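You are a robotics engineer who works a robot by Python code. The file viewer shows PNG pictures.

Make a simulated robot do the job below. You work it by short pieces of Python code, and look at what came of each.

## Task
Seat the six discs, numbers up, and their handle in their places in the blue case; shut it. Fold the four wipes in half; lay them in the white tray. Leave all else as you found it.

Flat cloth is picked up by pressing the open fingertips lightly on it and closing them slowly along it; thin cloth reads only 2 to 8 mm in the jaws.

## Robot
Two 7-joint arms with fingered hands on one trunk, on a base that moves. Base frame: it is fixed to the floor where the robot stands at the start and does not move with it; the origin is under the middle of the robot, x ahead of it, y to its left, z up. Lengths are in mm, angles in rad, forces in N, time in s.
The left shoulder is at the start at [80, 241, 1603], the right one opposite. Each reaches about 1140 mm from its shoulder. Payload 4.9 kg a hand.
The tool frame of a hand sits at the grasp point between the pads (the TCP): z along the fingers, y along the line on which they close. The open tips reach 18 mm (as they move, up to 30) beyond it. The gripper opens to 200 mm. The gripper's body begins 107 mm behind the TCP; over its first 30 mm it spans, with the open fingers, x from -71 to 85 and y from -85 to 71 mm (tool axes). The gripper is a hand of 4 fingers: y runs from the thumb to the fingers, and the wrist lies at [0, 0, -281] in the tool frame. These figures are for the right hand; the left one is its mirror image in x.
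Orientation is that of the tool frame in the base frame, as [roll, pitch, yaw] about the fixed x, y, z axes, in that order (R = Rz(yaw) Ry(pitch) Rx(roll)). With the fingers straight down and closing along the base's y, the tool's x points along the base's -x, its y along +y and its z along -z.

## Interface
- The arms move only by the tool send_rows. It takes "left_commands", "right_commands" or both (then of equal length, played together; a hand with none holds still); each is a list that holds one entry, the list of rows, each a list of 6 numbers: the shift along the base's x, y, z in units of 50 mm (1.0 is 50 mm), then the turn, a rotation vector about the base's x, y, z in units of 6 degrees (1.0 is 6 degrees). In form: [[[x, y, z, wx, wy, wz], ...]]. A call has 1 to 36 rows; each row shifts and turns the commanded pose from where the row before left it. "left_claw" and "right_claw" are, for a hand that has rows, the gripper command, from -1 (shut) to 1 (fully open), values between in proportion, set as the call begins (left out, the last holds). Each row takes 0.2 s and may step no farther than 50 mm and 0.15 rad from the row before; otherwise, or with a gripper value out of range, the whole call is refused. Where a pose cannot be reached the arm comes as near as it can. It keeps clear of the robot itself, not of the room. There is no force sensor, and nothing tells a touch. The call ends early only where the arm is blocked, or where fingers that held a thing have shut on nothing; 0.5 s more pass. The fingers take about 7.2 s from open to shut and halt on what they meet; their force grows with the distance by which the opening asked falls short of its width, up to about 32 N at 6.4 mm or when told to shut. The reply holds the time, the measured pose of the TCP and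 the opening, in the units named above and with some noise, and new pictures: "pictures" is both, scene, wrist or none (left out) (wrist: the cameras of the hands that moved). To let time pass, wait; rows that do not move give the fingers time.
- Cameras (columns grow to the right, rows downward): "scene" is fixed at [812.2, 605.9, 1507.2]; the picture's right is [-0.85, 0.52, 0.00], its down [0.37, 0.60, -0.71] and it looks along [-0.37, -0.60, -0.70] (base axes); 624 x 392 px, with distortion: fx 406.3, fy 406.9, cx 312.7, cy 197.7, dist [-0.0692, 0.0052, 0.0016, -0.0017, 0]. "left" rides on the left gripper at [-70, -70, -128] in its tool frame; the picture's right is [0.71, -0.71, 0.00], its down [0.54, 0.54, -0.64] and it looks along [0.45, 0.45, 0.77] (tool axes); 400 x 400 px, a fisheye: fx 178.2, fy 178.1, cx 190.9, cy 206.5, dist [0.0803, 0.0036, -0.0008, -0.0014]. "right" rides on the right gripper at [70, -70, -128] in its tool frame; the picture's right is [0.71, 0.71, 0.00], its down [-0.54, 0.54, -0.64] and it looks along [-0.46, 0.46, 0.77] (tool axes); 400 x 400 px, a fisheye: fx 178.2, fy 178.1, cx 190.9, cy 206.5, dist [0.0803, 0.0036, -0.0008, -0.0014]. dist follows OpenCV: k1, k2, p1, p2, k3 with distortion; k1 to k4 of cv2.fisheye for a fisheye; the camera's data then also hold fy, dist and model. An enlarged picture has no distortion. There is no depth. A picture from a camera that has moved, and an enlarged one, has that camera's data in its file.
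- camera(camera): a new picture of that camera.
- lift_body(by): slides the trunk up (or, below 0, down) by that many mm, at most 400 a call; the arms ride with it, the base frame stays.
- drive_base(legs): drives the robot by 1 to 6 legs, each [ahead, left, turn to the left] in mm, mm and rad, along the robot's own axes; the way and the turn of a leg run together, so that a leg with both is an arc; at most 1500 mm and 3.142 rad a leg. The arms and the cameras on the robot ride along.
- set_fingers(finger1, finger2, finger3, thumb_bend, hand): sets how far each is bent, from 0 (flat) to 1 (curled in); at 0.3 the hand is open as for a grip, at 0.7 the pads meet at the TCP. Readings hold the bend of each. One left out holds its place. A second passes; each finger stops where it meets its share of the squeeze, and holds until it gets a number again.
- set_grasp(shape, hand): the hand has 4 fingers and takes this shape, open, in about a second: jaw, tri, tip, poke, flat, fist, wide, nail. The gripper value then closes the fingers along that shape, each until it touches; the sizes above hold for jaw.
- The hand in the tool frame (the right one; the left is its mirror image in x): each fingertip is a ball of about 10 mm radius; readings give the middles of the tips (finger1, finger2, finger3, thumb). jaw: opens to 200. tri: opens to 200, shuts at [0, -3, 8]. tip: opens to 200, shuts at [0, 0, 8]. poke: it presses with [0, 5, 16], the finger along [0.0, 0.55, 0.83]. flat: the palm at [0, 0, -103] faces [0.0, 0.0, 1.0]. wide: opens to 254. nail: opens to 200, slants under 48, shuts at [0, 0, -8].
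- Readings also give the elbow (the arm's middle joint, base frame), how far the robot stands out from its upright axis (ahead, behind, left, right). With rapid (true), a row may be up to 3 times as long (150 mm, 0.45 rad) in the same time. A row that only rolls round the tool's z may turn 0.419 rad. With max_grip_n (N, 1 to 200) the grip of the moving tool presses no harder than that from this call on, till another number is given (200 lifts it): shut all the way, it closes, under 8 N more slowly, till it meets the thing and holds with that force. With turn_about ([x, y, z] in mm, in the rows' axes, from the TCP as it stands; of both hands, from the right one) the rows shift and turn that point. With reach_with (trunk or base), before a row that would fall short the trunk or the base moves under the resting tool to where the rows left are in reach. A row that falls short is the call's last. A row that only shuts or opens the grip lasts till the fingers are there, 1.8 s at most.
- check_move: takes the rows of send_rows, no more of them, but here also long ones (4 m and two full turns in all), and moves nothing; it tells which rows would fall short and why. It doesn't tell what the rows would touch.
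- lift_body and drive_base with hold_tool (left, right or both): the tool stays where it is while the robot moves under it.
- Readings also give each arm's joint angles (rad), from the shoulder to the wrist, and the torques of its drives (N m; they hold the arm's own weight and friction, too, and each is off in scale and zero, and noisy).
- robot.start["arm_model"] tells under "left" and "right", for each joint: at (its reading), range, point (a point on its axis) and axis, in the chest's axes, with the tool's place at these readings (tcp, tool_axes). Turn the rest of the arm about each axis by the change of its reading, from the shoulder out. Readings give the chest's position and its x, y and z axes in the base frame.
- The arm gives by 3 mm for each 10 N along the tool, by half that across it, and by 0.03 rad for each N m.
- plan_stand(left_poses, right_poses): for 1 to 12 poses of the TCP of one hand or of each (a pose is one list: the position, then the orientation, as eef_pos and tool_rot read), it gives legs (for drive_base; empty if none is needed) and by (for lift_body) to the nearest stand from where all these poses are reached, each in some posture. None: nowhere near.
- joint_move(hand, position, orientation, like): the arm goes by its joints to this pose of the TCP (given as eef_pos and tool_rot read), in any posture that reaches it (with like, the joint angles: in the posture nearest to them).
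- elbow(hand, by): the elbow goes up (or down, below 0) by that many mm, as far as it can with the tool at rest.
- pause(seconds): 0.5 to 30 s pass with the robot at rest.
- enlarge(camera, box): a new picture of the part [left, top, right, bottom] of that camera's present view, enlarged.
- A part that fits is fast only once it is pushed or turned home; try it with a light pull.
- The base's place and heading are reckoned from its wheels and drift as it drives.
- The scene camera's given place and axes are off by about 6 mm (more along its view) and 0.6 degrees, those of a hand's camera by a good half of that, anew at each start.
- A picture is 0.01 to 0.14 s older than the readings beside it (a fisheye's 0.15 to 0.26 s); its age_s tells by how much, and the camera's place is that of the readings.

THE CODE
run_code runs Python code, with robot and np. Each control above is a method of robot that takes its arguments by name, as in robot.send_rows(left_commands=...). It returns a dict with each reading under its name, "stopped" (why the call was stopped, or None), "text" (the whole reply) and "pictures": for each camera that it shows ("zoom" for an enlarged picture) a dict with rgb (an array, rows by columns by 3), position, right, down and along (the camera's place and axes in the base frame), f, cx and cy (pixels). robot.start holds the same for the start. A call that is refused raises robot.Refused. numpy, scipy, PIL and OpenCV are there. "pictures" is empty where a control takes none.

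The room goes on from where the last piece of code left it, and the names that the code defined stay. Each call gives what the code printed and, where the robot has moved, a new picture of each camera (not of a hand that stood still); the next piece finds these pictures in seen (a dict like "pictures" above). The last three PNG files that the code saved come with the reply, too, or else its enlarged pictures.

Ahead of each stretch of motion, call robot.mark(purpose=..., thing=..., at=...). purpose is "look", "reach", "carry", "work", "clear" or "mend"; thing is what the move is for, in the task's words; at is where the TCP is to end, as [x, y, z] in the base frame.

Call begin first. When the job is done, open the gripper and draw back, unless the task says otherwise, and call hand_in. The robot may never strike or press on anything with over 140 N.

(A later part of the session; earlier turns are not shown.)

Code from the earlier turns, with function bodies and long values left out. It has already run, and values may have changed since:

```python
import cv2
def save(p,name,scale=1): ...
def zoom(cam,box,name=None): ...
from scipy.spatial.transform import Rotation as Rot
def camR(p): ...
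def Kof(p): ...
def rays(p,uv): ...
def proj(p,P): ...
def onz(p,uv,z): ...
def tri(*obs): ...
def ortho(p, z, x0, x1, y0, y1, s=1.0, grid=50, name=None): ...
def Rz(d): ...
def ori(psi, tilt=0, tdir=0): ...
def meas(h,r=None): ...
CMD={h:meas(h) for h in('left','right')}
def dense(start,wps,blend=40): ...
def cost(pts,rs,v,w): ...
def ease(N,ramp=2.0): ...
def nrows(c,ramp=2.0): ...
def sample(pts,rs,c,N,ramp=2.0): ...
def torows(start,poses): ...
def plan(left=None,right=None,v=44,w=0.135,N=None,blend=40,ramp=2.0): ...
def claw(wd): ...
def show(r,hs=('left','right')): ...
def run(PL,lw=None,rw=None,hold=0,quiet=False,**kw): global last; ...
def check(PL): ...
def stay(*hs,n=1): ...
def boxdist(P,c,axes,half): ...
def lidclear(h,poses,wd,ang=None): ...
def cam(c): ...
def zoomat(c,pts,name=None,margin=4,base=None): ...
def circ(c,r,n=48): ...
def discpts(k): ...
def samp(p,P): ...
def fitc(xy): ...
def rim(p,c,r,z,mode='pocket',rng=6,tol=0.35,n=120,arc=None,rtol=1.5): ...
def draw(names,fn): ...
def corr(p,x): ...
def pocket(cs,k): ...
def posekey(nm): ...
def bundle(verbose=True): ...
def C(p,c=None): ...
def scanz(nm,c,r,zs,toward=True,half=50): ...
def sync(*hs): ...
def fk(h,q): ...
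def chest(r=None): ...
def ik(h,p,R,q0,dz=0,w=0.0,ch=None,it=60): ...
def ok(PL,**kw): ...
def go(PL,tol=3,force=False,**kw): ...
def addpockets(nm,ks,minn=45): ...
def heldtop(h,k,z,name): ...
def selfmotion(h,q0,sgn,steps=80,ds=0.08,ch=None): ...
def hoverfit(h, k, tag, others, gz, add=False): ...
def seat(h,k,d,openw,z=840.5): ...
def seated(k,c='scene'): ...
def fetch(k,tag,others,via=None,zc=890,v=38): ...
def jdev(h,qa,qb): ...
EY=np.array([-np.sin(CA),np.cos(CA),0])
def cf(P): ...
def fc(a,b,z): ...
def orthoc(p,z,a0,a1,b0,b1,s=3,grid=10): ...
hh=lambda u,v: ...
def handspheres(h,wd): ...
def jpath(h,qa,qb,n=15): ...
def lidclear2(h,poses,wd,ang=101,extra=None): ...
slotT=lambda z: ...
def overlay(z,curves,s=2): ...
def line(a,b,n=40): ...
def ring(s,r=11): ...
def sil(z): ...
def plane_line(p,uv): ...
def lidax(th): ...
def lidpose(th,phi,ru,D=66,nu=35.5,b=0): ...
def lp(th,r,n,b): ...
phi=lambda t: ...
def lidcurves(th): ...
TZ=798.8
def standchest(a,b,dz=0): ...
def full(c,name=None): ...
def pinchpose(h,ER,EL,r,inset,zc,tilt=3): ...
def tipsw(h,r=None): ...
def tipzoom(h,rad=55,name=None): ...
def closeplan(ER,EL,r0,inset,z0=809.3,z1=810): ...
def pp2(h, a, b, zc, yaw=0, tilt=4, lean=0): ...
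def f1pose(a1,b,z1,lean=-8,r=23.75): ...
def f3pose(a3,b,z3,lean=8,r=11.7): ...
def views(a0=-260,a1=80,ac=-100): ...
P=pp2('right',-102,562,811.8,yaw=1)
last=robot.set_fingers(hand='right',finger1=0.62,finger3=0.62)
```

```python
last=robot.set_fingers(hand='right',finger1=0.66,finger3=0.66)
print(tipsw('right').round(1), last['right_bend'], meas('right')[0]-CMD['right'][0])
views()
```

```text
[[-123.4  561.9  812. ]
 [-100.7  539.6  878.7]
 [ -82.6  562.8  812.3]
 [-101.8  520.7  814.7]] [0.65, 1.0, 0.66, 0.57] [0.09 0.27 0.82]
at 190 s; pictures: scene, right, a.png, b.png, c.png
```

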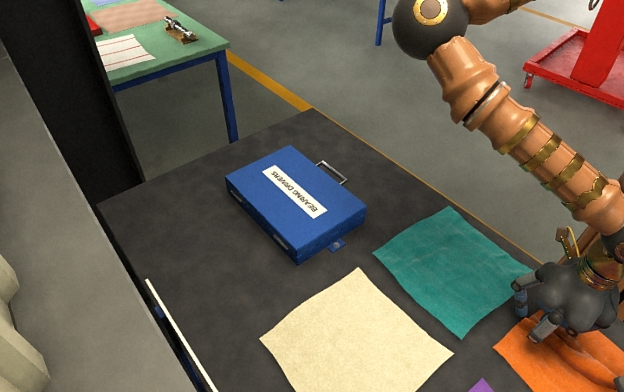

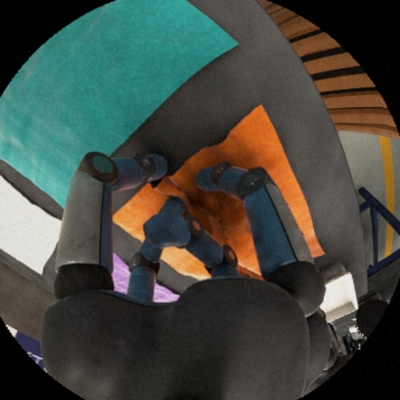

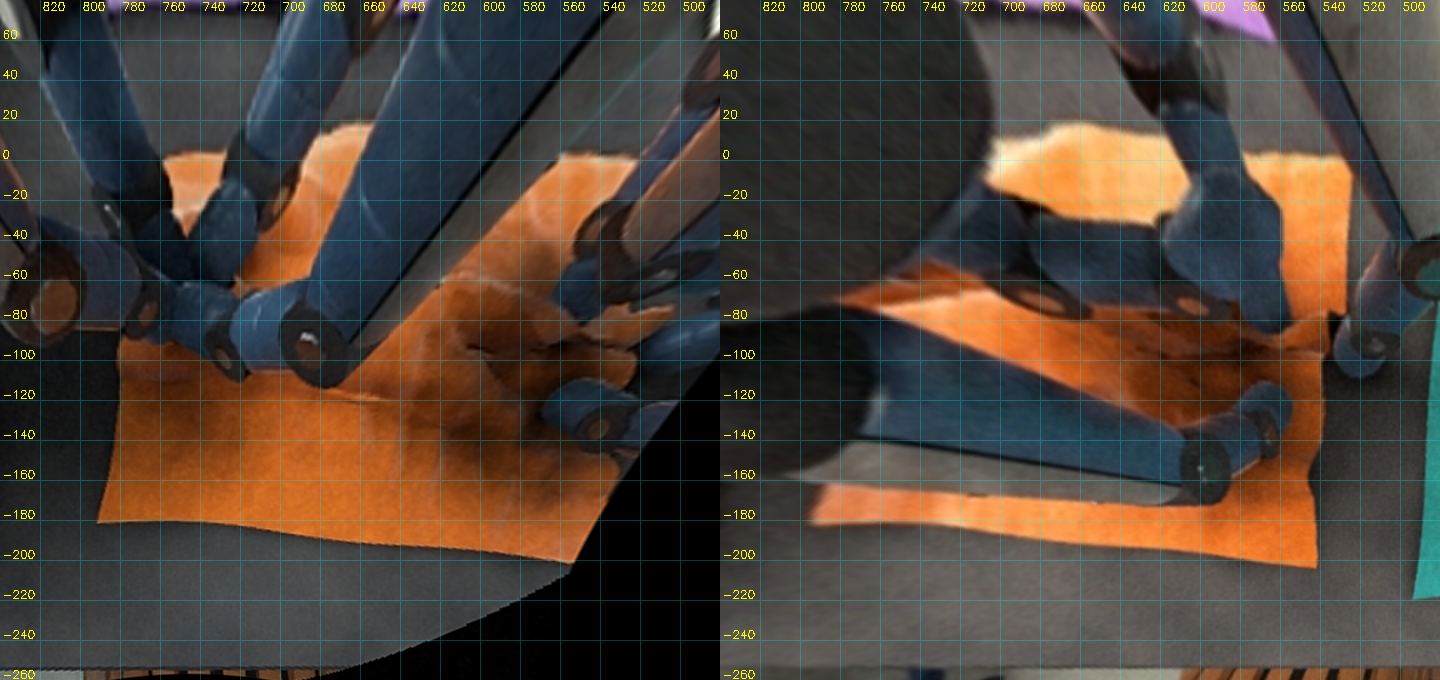

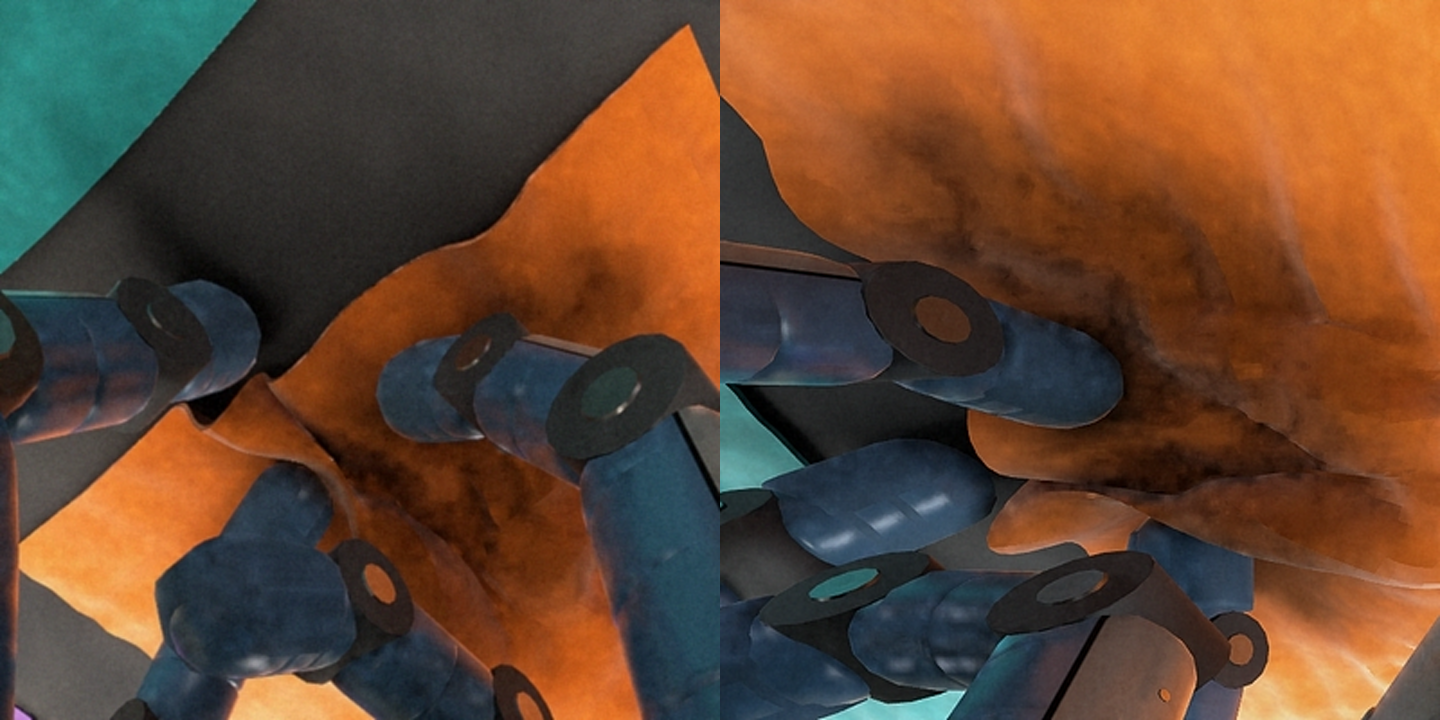

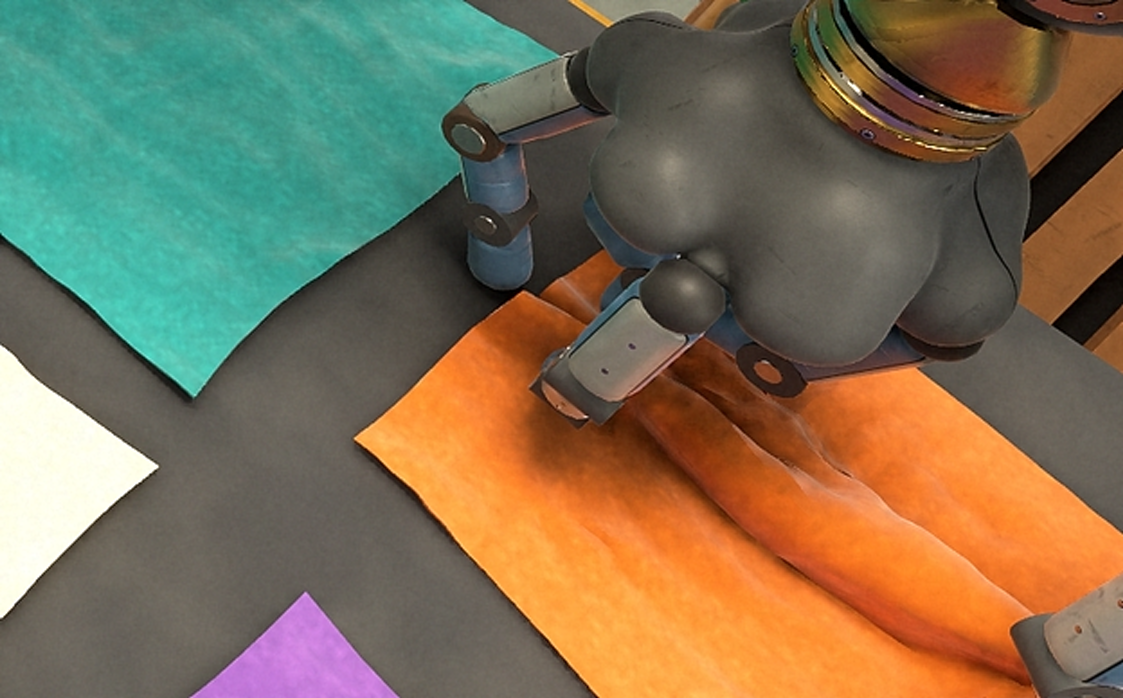

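```python
last=robot.set_fingers(hand='right',finger1=0.71,finger3=0.71)
T=tipsw('right'); print(T.round(1), last['right_bend'], meas('right')[0]-CMD['right'][0], np.linalg.norm(T[0]-T[2]))
views()
```

```text
[[-115.7  562.2  811.4]
 [-100.6  539.2  879.2]
 [ -93.7  562.   814.7]
 [-102.   520.3  815.2]] [0.68, 1.0, 0.71, 0.57] [-0.01 -0.13  1.32] 22.291029585911883
at 191 s; pictures: scene, a.png, b.png, c.png
```

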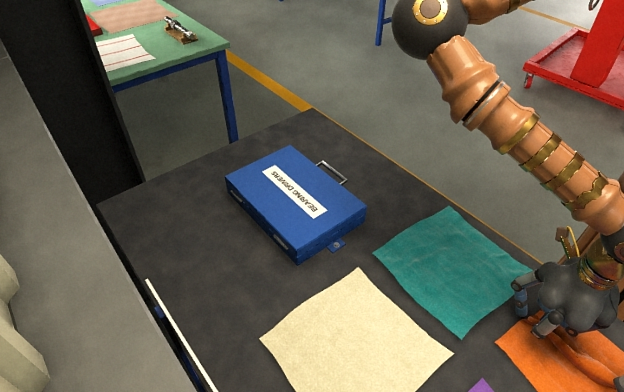

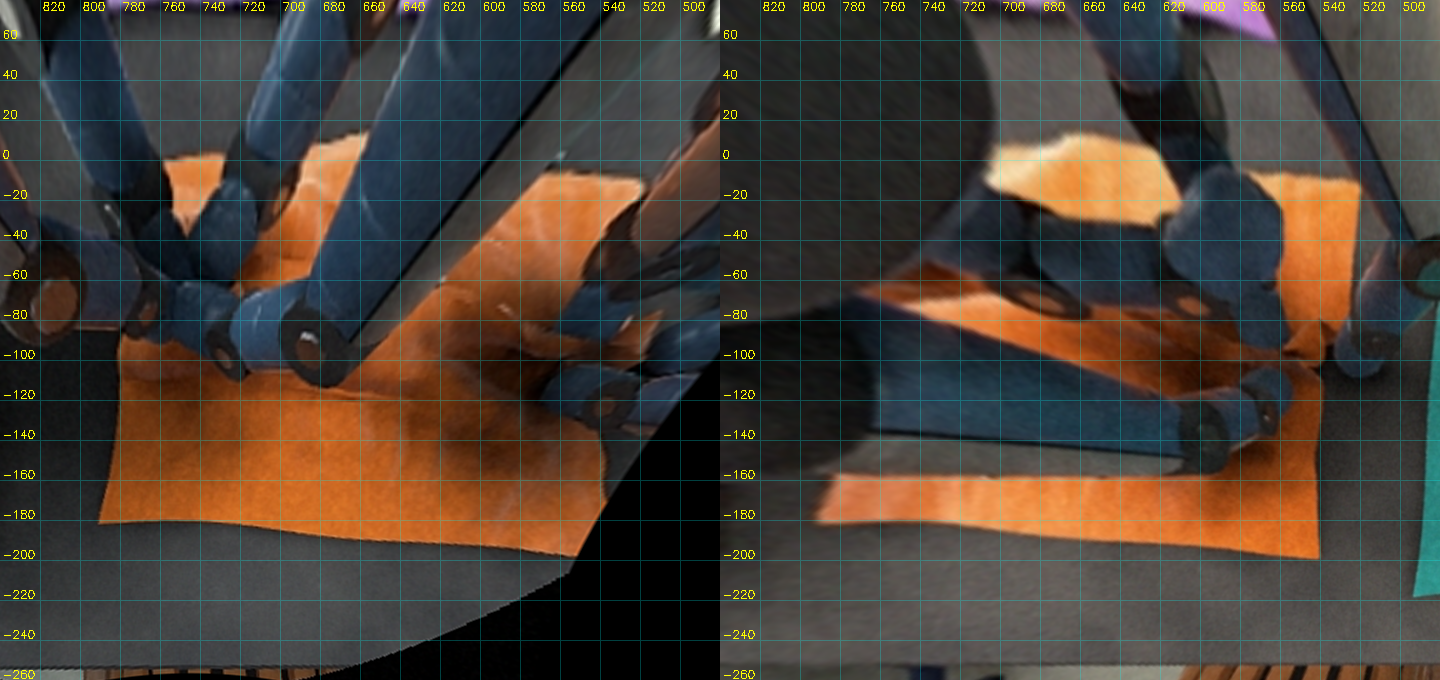

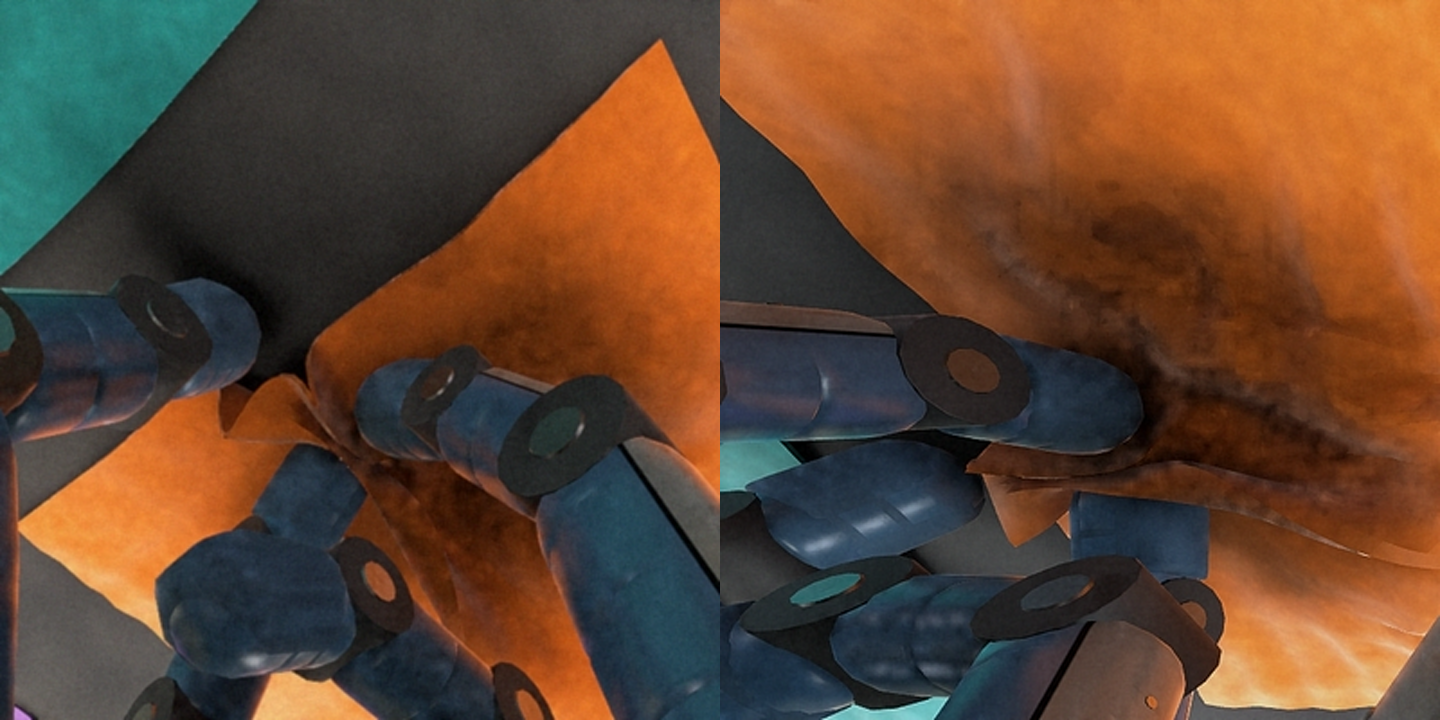

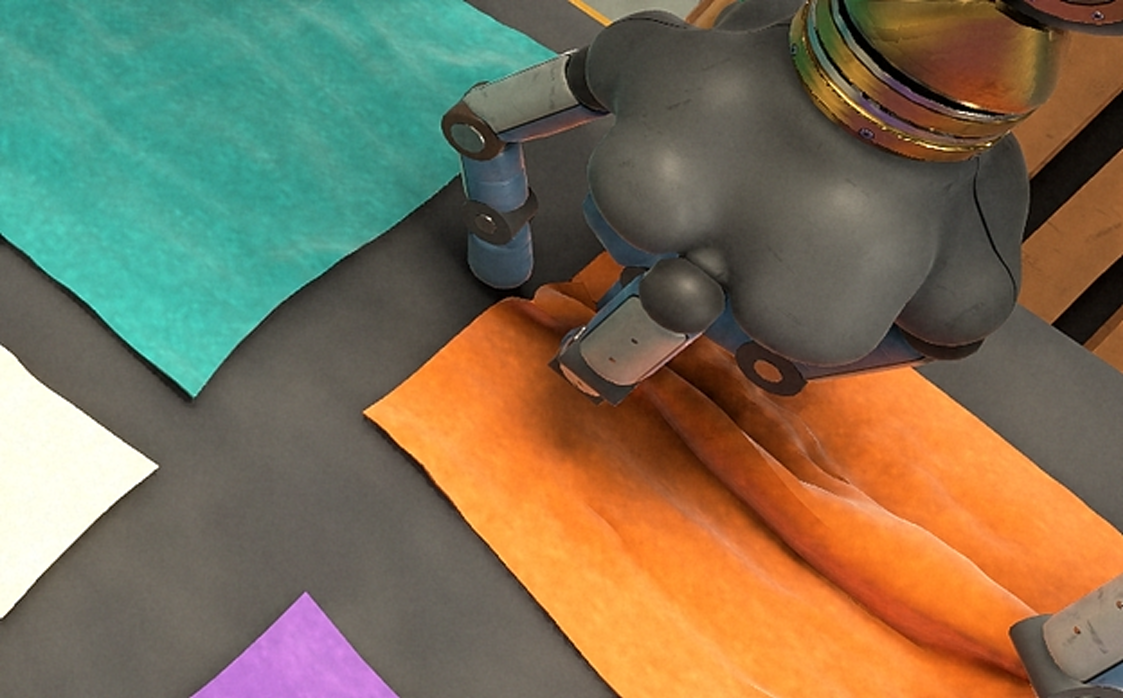

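```python
P=pp2('right',-102,562,845,yaw=1)
robot.mark(purpose='work',thing='orange wipe (fold)',at=P[0].tolist())
rows=[pp2('right',-102,562,z,yaw=1) for z in (813.3,814.5,816,819,824,831,839,845)]
go({'right':rows})
T=tipsw('right'); print(T.round(1), last['right_bend'], np.linalg.norm(T[0]-T[2]))
views()
```

```text
t 192.6 stopped None
  right [254.3 524.4 852.8] err [ 0.39  0.07 -0.18] rot err [ 0.38  0.23 -0.22] w 29.6
[[-114.   562.3  843.2]
 [-100.5  539.4  910.9]
 [ -92.7  561.9  845.5]
 [-101.6  520.4  846.9]] [0.69, 1.0, 0.71, 0.57] 21.438749963558962
at 193 s; pictures: scene, right, a.png, b.png, c.png
```

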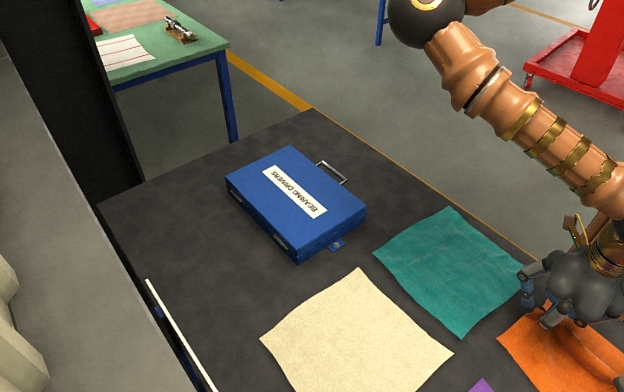

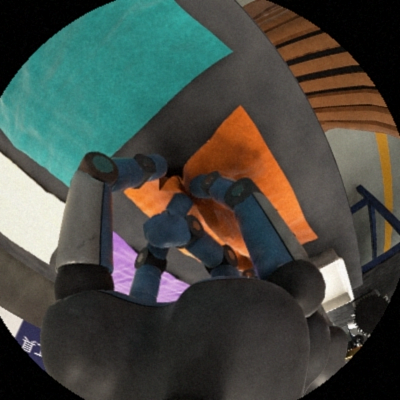

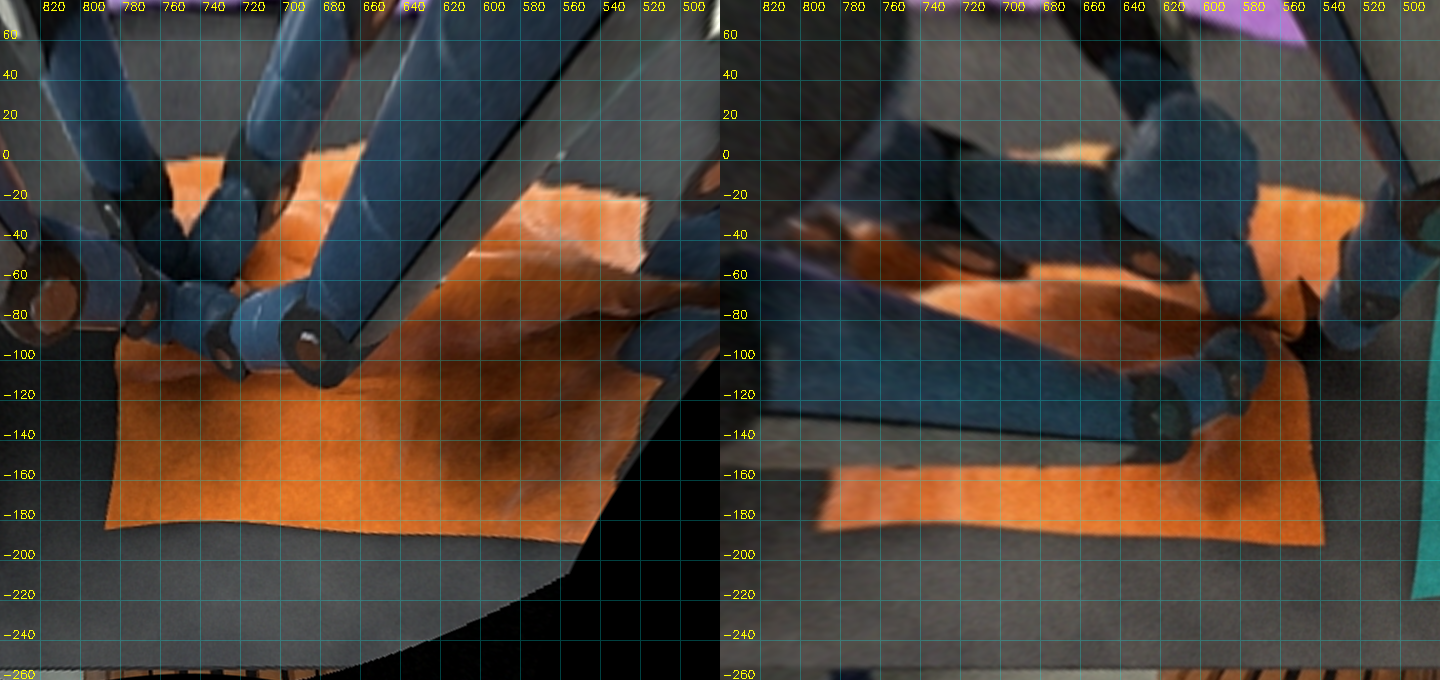

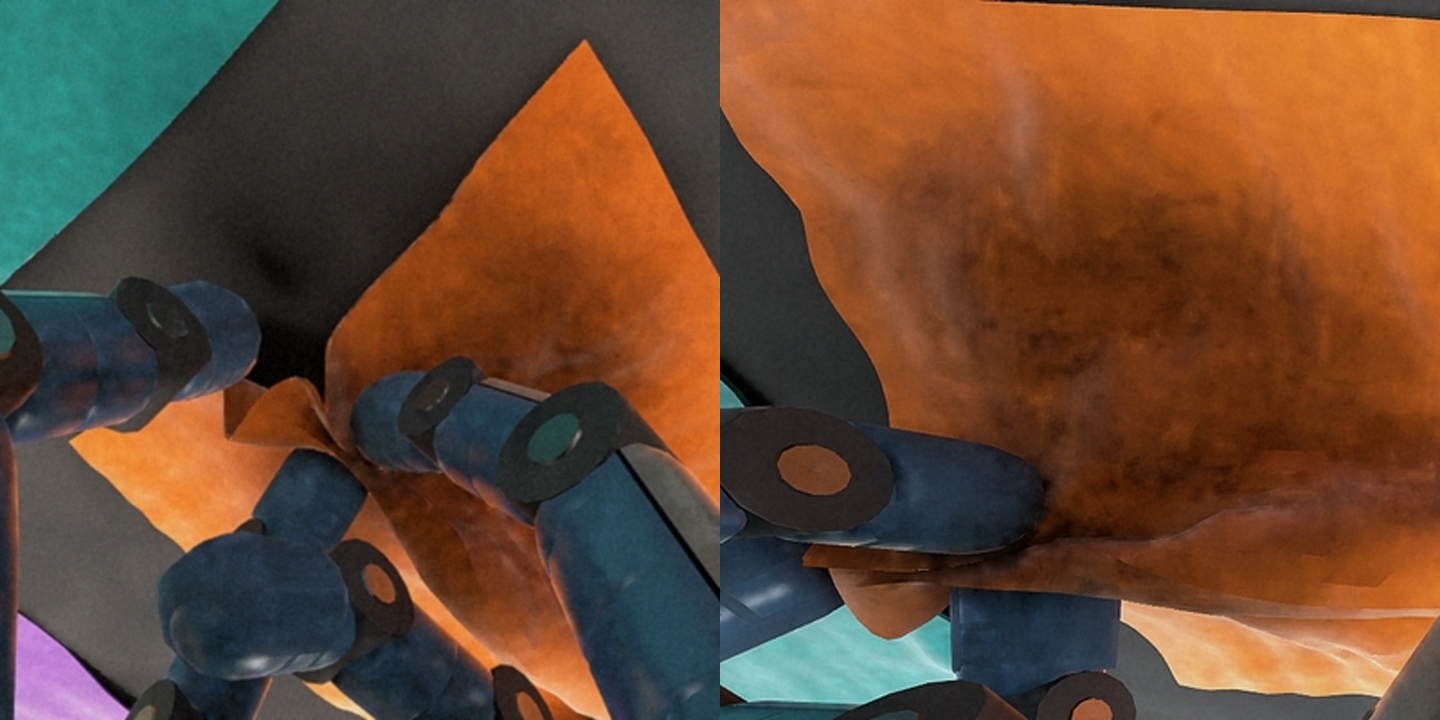

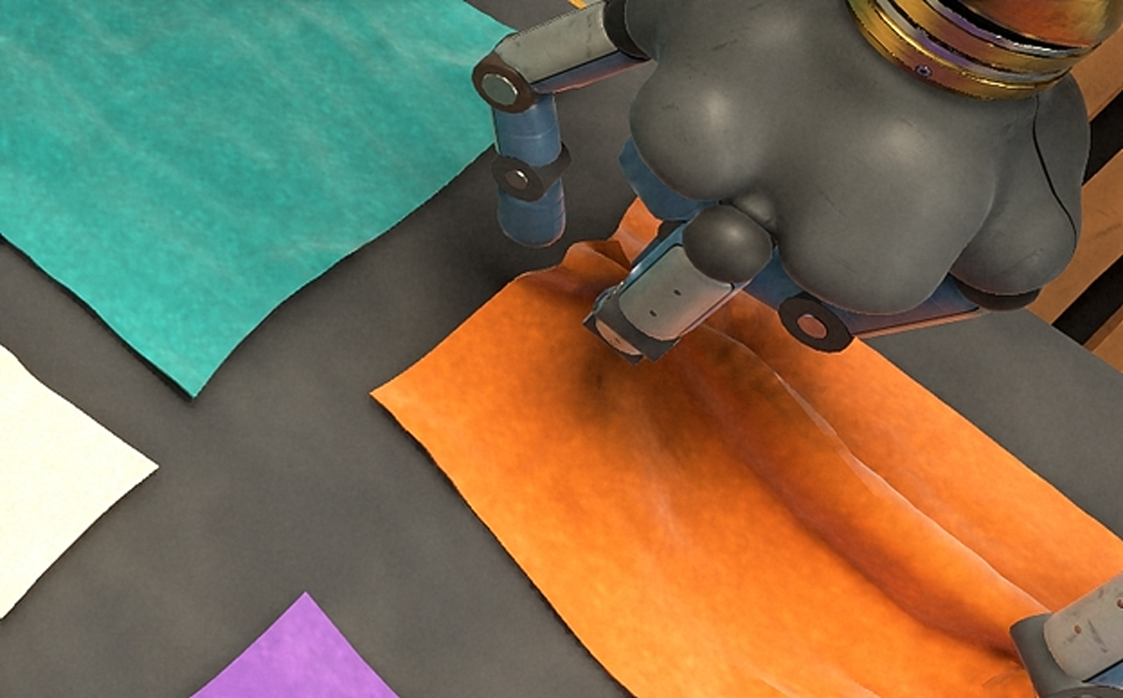

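```python
FR=full('right'); FL=full('left')
save(np.hstack([cv2.resize(q['rgb'],None,fx=2,fy=2,interpolation=cv2.INTER_CUBIC) for q in(FR,FL)]),'a.png')
def onplane_tool(h,pic,uv,axis,val):
    p,R=meas(h); c=C(pic); d=R.inv().apply(rays(c,uv)[0]); o=R.inv().apply(np.asarray(c['position'])-p)
    t=(val-o[axis])/d[axis]; return o+t*d
for nm,uv,ax,v in[('thumb knuckle',(101,165),0,13),('thumb distal',(147,164),0,11),('f1 knuckle',(240,189),1,-13),('f1 distal',(213,182),1,-11)]:
    print(nm,onplane_tool('right',FR,uv,ax,v).round(1))
print(last['right_fingertips'])
```

```text
thumb knuckle [ 13.  -76.7 -51.3]
thumb distal [ 11.  -53.  -15.3]
f1 knuckle [ 54.2 -13.  -50.7]
f1 distal [ 36.5 -11.  -21.4]
[[12.4, 0.5, 9.6], [-0.6, -26.8, -56.5], [-8.9, -0.3, 7.3], [0.5, -41.7, 8.5]]
at 193 s; pictures: a.png
```

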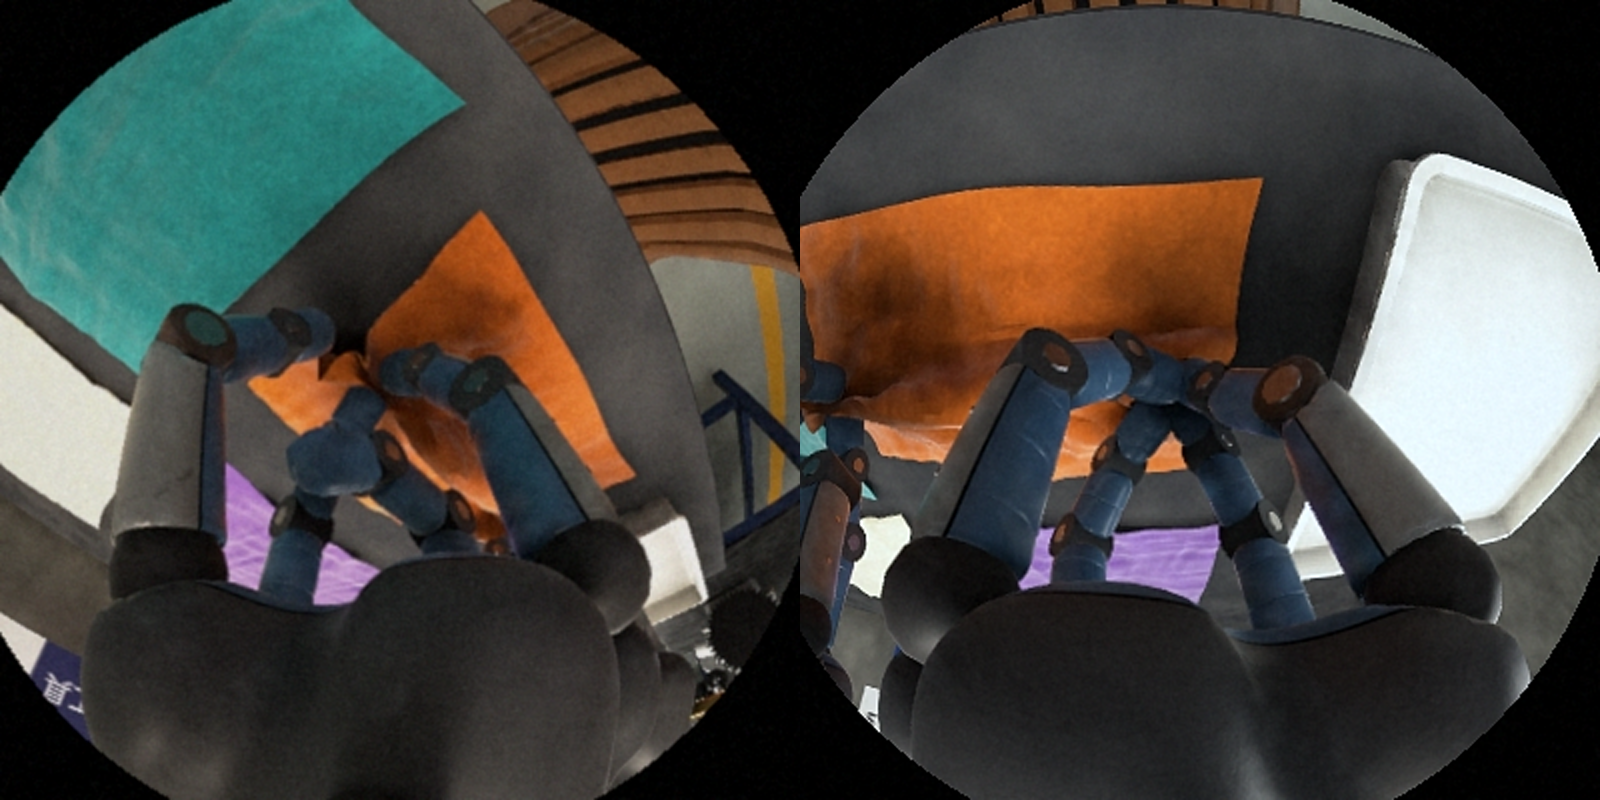

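```python
def grab_pair():
    global PT,RP,SPAN
    PT={};RP={}
    for h in('left','right'):
        t=np.array(last[h+'_fingertips']); PT[h]=t.mean(0) if last[h+'_shape']=='jaw' else (t[0]+t[2])/2
        RP[h]=CMD[h][1]
    W={h:cf(CMD[h][0]+CMD[h][1].apply(PT[h])) for h in PT}
    SPAN=np.linalg.norm(W['left']-W['right']); print(W,SPAN); return W
def hp(h,a,b,z,lean=0,span=None):
    s=(span or SPAN)/2*(1 if h=='left' else -1)
    R=Rot.from_rotvec(EY*np.radians(lean))*RP[h]
    return fc(a,b+s,z)-R.apply(PT[h]),R
def pair(wps,**kw):
    return plan(left=[hp('left',*w) for w in wps],right=[hp('right',*w) for w in wps],**kw)
W=grab_pair()
def bodypts(h,pose,tips=None):
    # spheres along the fingers (centre, radius), case frame
    p,R=pose; out=[]
    for t in np.array(tips if tips is not None else last[h+'_fingertips']):
        if t[2]<-30: continue
        r=np.hypot(t[0],t[1]); u=np.array([t[0],t[1],0])/r
        if r<25: J=[(r,t[2]),(r+24,-21),(r+42,-51),(55,-115)]
        else: J=[(r,t[2]),(r+12,-16),(r+35,-51),(55,-115)]
        for i,rad in zip(range(3),(11,13,15)):
            for f in np.linspace(0,1,6):
                q=np.array(J[i])*(1-f)+np.array(J[i+1])*f
                out.append(np.r_[cf(p+R.apply(u*q[0]+[0,0,q[1]])),rad])
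    return np.array(out)
def rimclear(h,pose,tips=None):
    B=bodypts(h,pose,tips); a,b,z,r=B.T
    din=np.minimum.reduce([a+200,133-a,b-850,1160-b])
    d=np.where(z>832,np.hypot(np.maximum(din,0),z-832),din)-r
    return d.min().round(1),(z-r).min().round(1)
for a,z,l in[(0,826,-30),(-145,830,-28)]:
    print([rimclear(h,hp(h,a,1008,z,l)) for h in('left','right')])
# reach test of the whole way
wps=[(-99,655,975),(60,900,980),(122,1008,950),(95,1008,905,-10),(0,1008,828,-32)]
print(ok(pair(wps)))
robot.mark(purpose='work',thing='orange wipe (fold in half)',at=hp('right',-99,655,975)[0].tolist())
go(pair([(-99,655,975)],v=22))
print(tipsw('right').round(1),tipsw('left').round(1))
FR=full('right'); FL=full('left')
save(np.hstack([cv2.resize(q['rgb'],None,fx=2,fy=2,interpolation=cv2.INTER_CUBIC) for q in(FR,FL)]),'a.png')
save(zoom('scene',[460,240,624,392]),'c.png',1.5)
```

```text
{'left': array([-95.62, 746.64, 840.16]), 'right': array([-103.75,  562.04,  844.54])} 184.83121815205243
[(np.float64(19.0), np.float64(810.6)), (np.float64(9.7), np.float64(808.7))]
[(np.float64(4.3), np.float64(814.7)), (np.float64(-0.9), np.float64(813.0))]
True
t 194.7 stopped None
  left [229.9 712.9 979.5] err [ 1.28 -0.27 -0.24] rot err [ 0.06 -0.11  0.05] w 10.3
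  right [258.9 525.1 983.8] err [ 0.35 -0.4   0.36] rot err [ 0.38  0.23 -0.22] w 29.6
[[-109.4  562.4  974.2]
 [ -95.9  539.5 1041.9]
 [ -88.1  562.   976.5]
 [ -96.9  520.5  977.9]] [[-109.   744.   977.3]
 [ -86.7  737.1  977.1]
 [ -92.2  750.7  971.9]
 [-103.2  756.2  972.8]]
at 196 s; pictures: scene, right, left, a.png, c.png
```

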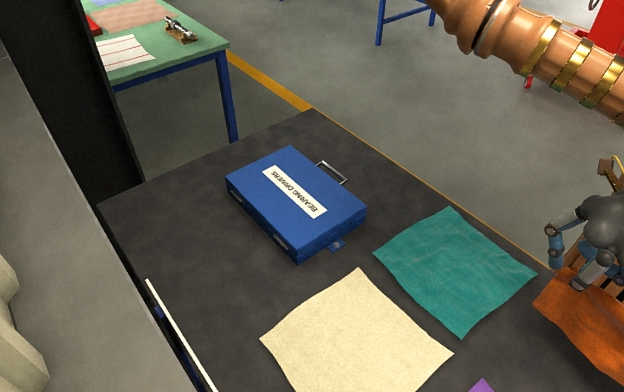

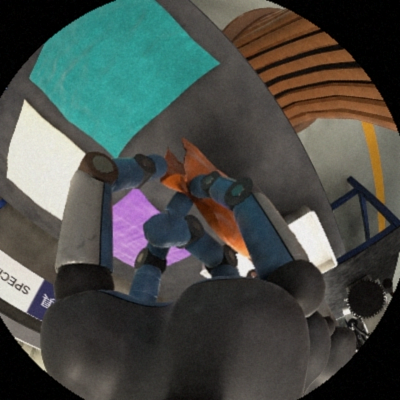

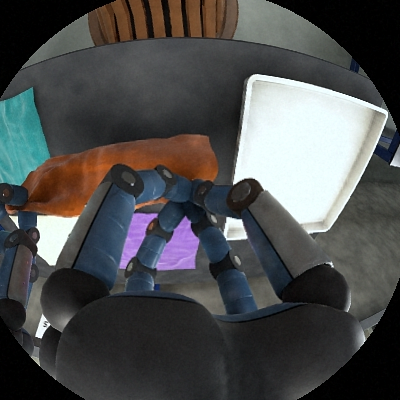

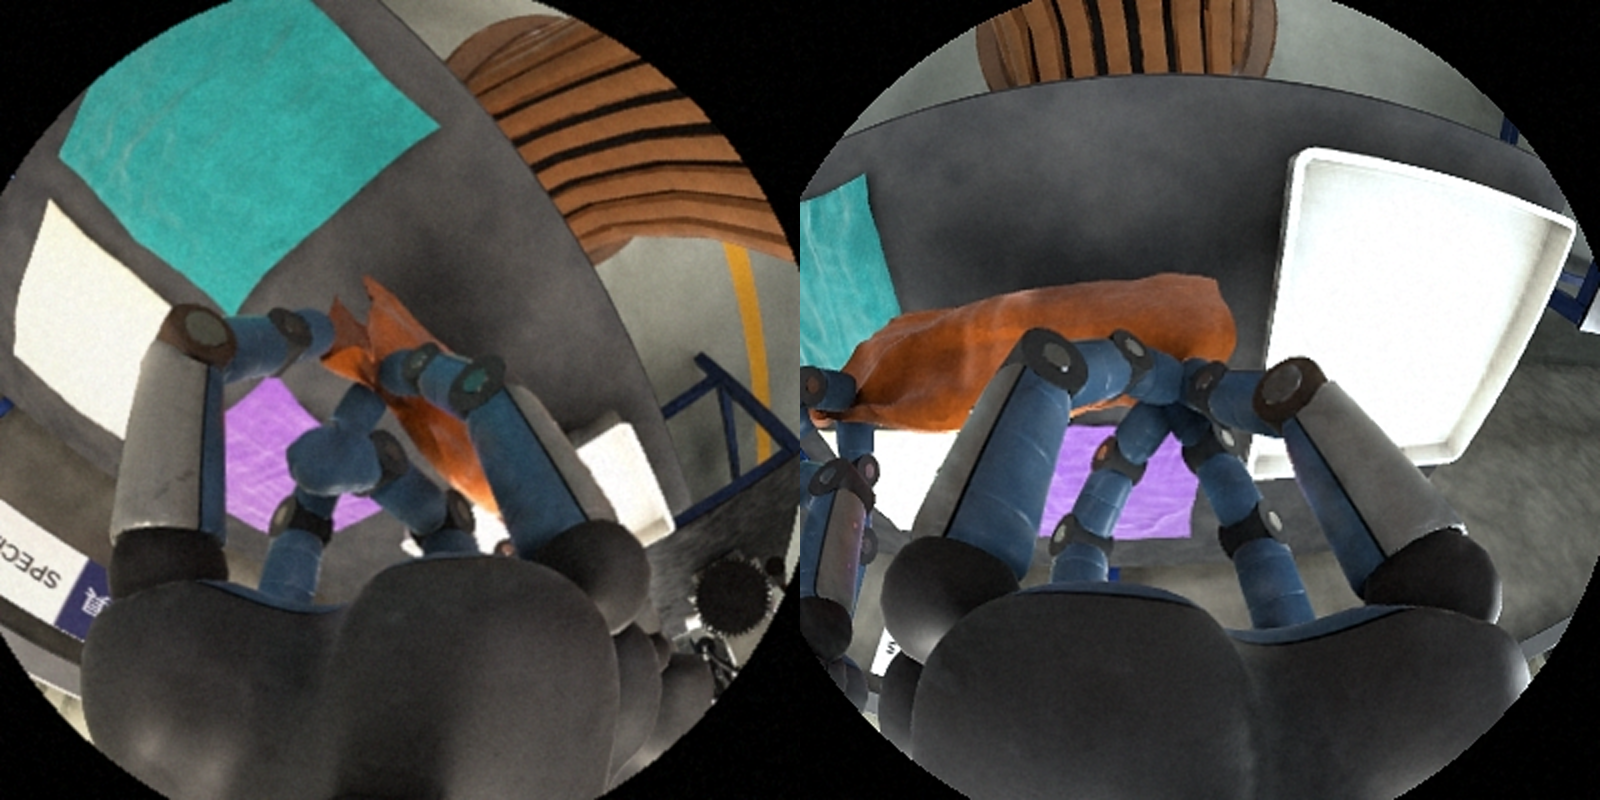

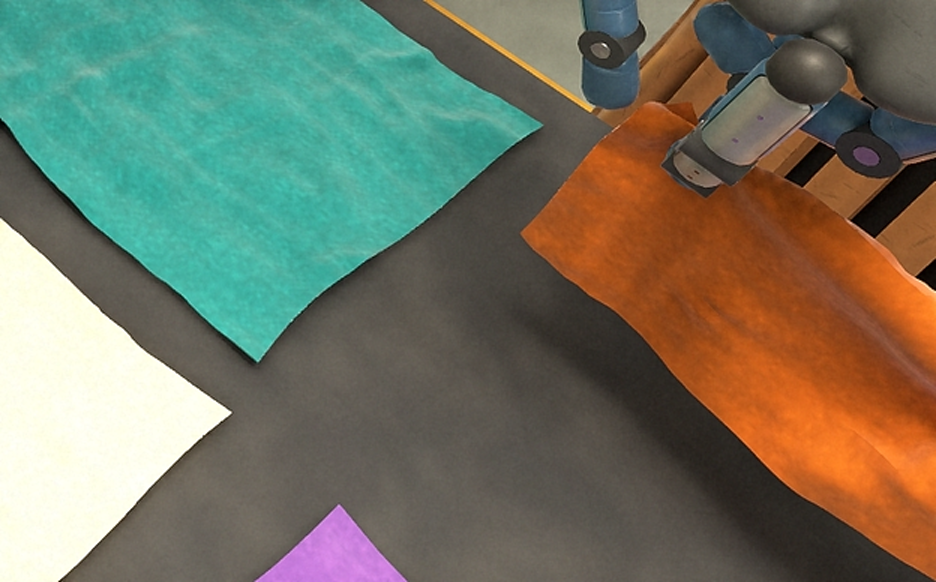

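```python
zr=zoom('right',[140,120,240,220]); zr['cam']='right'; zr['tool']=meas('right')
zl=zoom('left',[0,110,240,250]); zl['cam']='left'; zl['tool']=meas('left')
zs=zoom('scene',[500,240,624,392]); zs['cam']='scene'
save(zr,'a.png',2); save(zl,'b.png',2); save(zs,'c.png',1.5)
print(zr['rgb'].shape,zl['rgb'].shape,zs['rgb'].shape)
```

```text
(400, 400, 3) (400, 400, 3) (388, 624, 3)
at 196 s; pictures: a.png, b.png, c.png
```

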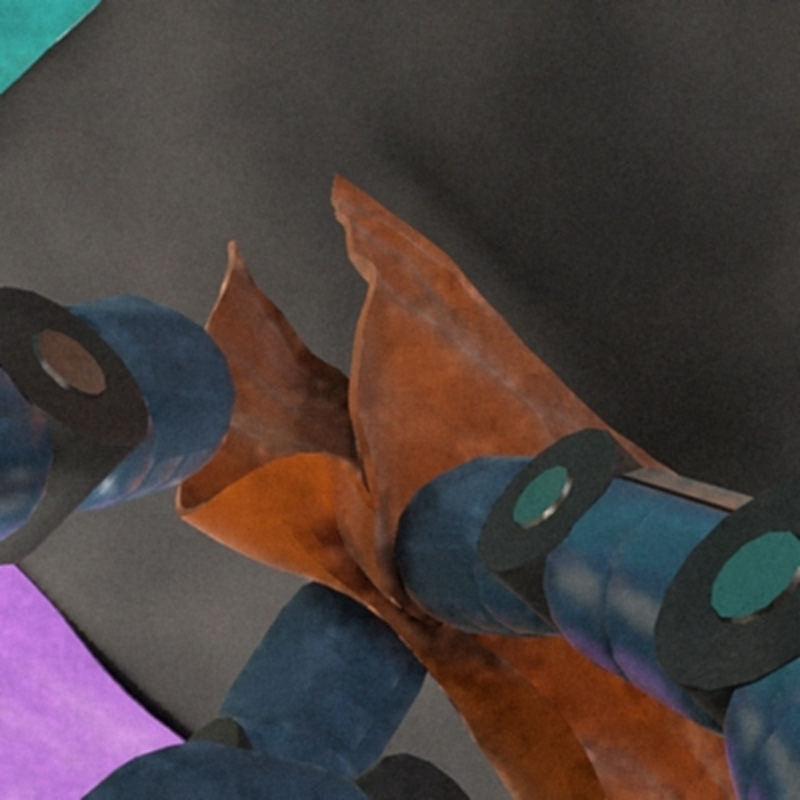

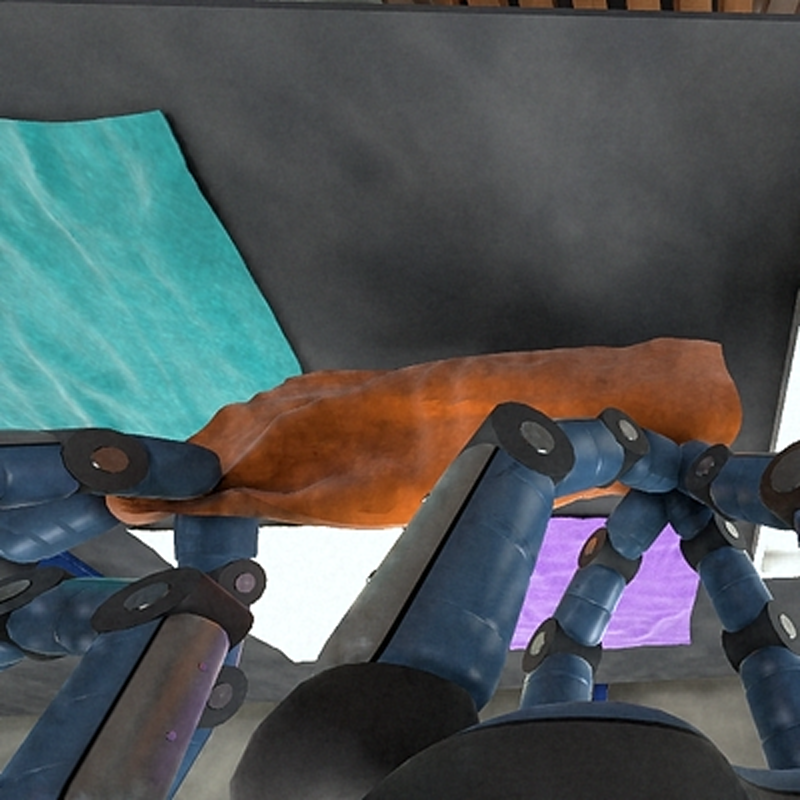

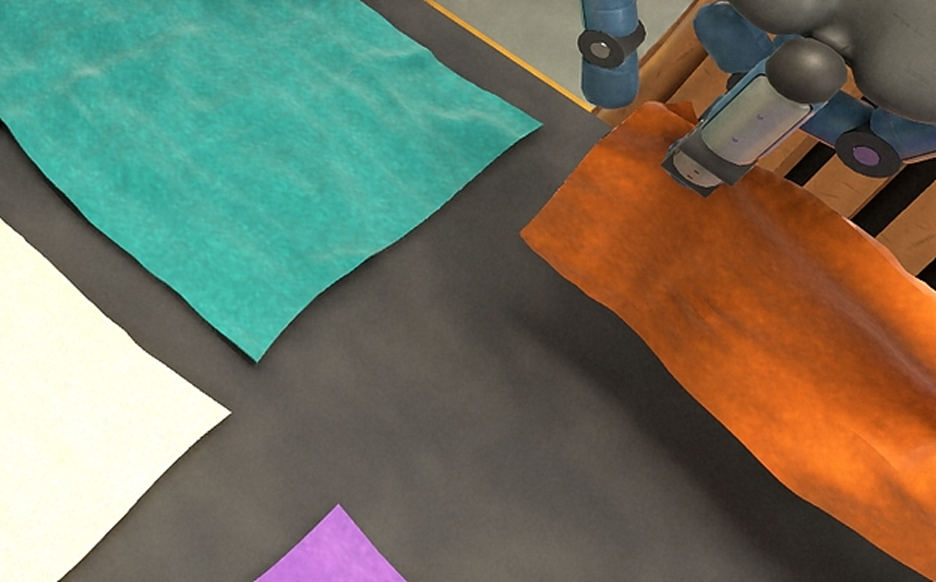

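```python
X,e=tri((C(zr),(232/2,241/2)),(C(zs),(520/1.5,234/1.5))); print('far right',cf(X).round(1),e)
X,e=tri((C(zr),(335/2,175/2)),(C(zl),(287/2,378/2))); print('near right',cf(X).round(1),e)
for z in(865,875,885): print(z,'near left',cf(onz(C(zl),(721/2,344/2),z)).round(), 'near mid',cf(onz(C(zl),(500/2,353/2),z)).round())
FL=full('left'); save(orthoc(C(FL),832,-260,180,800,1220,s=2,grid=20),'a.png')
```

```text
far right [-82.5 529.5 873.7] [1.89 1.89]
near right [-104.   532.8  872. ] [0.45 0.45]
865 near left [-117.  783.  865.] near mid [-114.  653.  865.]
875 near left [-121.  781.  875.] near mid [-117.  657.  875.]
885 near left [-124.  779.  885.] near mid [-121.  661.  885.]
at 196 s; pictures: a.png
```

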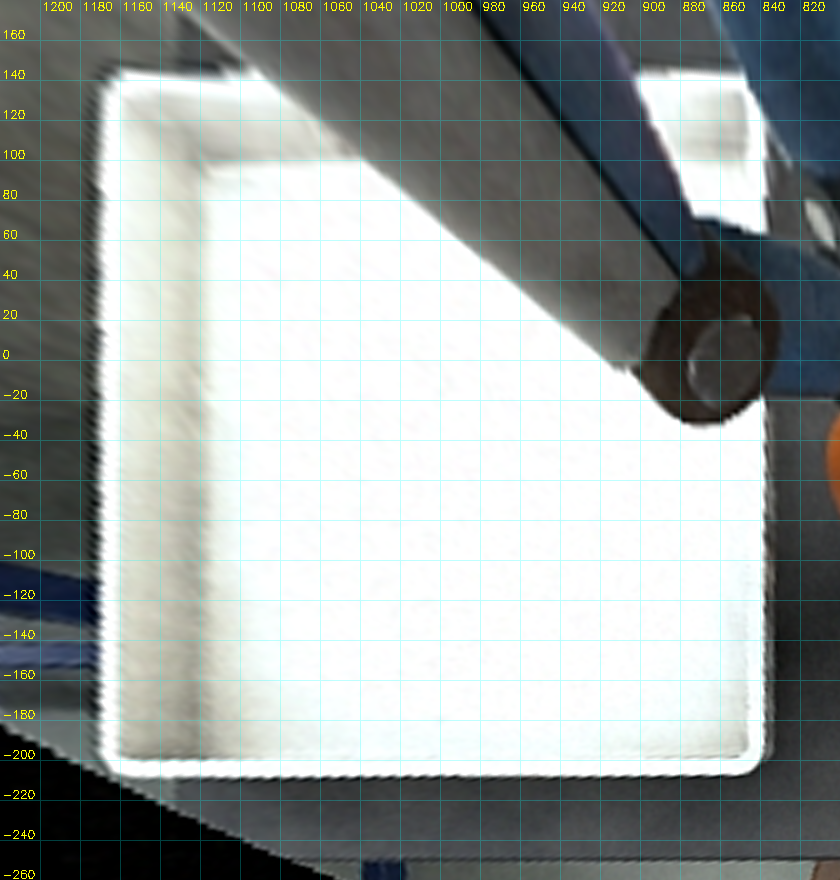

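```python
BT=1005
wps=[(10,860,978),(108,BT,965),(108,BT,925)]
lay=[(107,BT,910,-2),(94,BT,900,-7),(68,BT,886,-15),(30,BT,856,-26),(-6,BT,826,-33)]
for w in lay: print(w,[rimclear(h,hp(h,*w)) for h in('left','right')])
def pairv(segs,ramp=2.0):
    # segs: list of (waypoint(a,b,z,lean), speed mm/row); smooth path, speed blends between waypoints
    from scipy.ndimage import gaussian_filter1d
    W=np.array([list(w)+[0]*(4-len(w)) for w,_ in segs],float); V=np.array([v for _,v in segs],float)
    d=np.r_[0,np.cumsum(np.linalg.norm(np.diff(W[:,:3],axis=0),axis=1)+np.abs(np.diff(W[:,3]))*0.5)]
    s=np.linspace(0,d[-1],3000); v=np.interp(s,d,V); t=np.r_[0,np.cumsum(np.diff(s)/v[1:])]
    tt=np.arange(-2,t[-1]+2.001,0.02); ss=np.interp(tt,t,s)
    Q=np.array([np.interp(ss,d,W[:,k]) for k in range(4)]).T
    Q=gaussian_filter1d(Q,0.5/0.02,axis=0,mode='nearest')
    n=int(np.ceil(t[-1]+1.2)); ts=np.linspace(-0.6,t[-1]+0.6,n+1)[1:]
    R=np.array([np.interp(ts,tt,Q[:,k]) for k in range(4)]).T; R[-1]=W[-1]
    return {h:[hp(h,*q) for q in R] for h in('left','right')},R
PL,R=pairv([((-99,655,975),18),((-60,730,978),38),((50,920,978),38),((105,BT-3,965),18),((108,BT,930),12)]+[(w,13) for w in lay])
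print(len(R)); print(R.round())
robot.mark(purpose='carry',thing='folded orange wipe to the white tray',at=PL['right'][-1][0].tolist())
go(PL)
def both(name='a.png',s=2):
    global FR,FL
    FR=full('right'); FL=full('left')
    save(np.hstack([cv2.resize(q['rgb'],None,fx=s,fy=s,interpolation=cv2.INTER_CUBIC) for q in(FR,FL)]),name)
def trayview(name='b.png',z=806):
    save(np.hstack([orthoc(C(q),z,-240,160,820,1190,s=2,grid=20) for q in(FL,FR)]),name)
both(); trayview()
```

```text
(107, 1005, 910, -2) [(np.float64(67.0), np.float64(896.3)), (np.float64(70.0), np.float64(897.5))]
(94, 1005, 900, -7) [(np.float64(62.7), np.float64(886.4)), (np.float64(63.1), np.float64(886.5))]
(68, 1005, 886, -15) [(np.float64(62.6), np.float64(871.7)), (np.float64(50.0), np.float64(871.1))]
(30, 1005, 856, -26) [(np.float64(40.4), np.float64(840.9)), (np.float64(23.5), np.float64(839.3))]
(-6, 1005, 826, -33) [(np.float64(19.7), np.float64(810.4)), (np.float64(6.8), np.float64(808.2))]
30
[[ -95.  663.  975.    0.]
 [ -85.  682.  976.    0.]
 [ -72.  707.  977.    0.]
 [ -55.  738.  978.    0.]
 [ -36.  771.  978.    0.]
 [ -17.  804.  978.    0.]
 [   2.  836.  978.    0.]
 [  21.  869.  978.    0.]
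 [  40.  902.  978.    0.]
 [  59.  933.  976.    0.]
 [  76.  959.  972.    0.]
 [  90.  980.  968.    0.]
 [ 101.  996.  964.    0.]
 [ 106. 1003.  953.   -0.]
 [ 107. 1004.  939.   -0.]
 [ 108. 1005.  926.   -0.]
 [ 107. 1005.  914.   -2.]
 [ 101. 1005.  906.   -4.]
 [  92. 1005.  899.   -8.]
 [  82. 1005.  893.  -11.]
 [  72. 1005.  888.  -14.]
 [  62. 1005.  881.  -17.]
 [  53. 1005.  874.  -19.]
 [  44. 1005.  867.  -22.]
 [  35. 1005.  860.  -25.]
 [  26. 1005.  852.  -27.]
 [  16. 1005.  845.  -29.]
 [   7. 1005.  837.  -30.]
 [  -2. 1005.  830.  -32.]
 [  -6. 1005.  826.  -33.]]
t 203.0 stopped None
  left [ 273.1 1072.   828.1] err [ 0.75 -0.13 -0.22] rot err [-0.14 -0.13 -0.13] w 0.8
  right [299.9 883.6 833.4] err [ 0.38 -0.49 -0.62] rot err [ 0.03 -0.    0.01] w 29.6
at 203 s; pictures: scene, right, left, a.png, b.png
```

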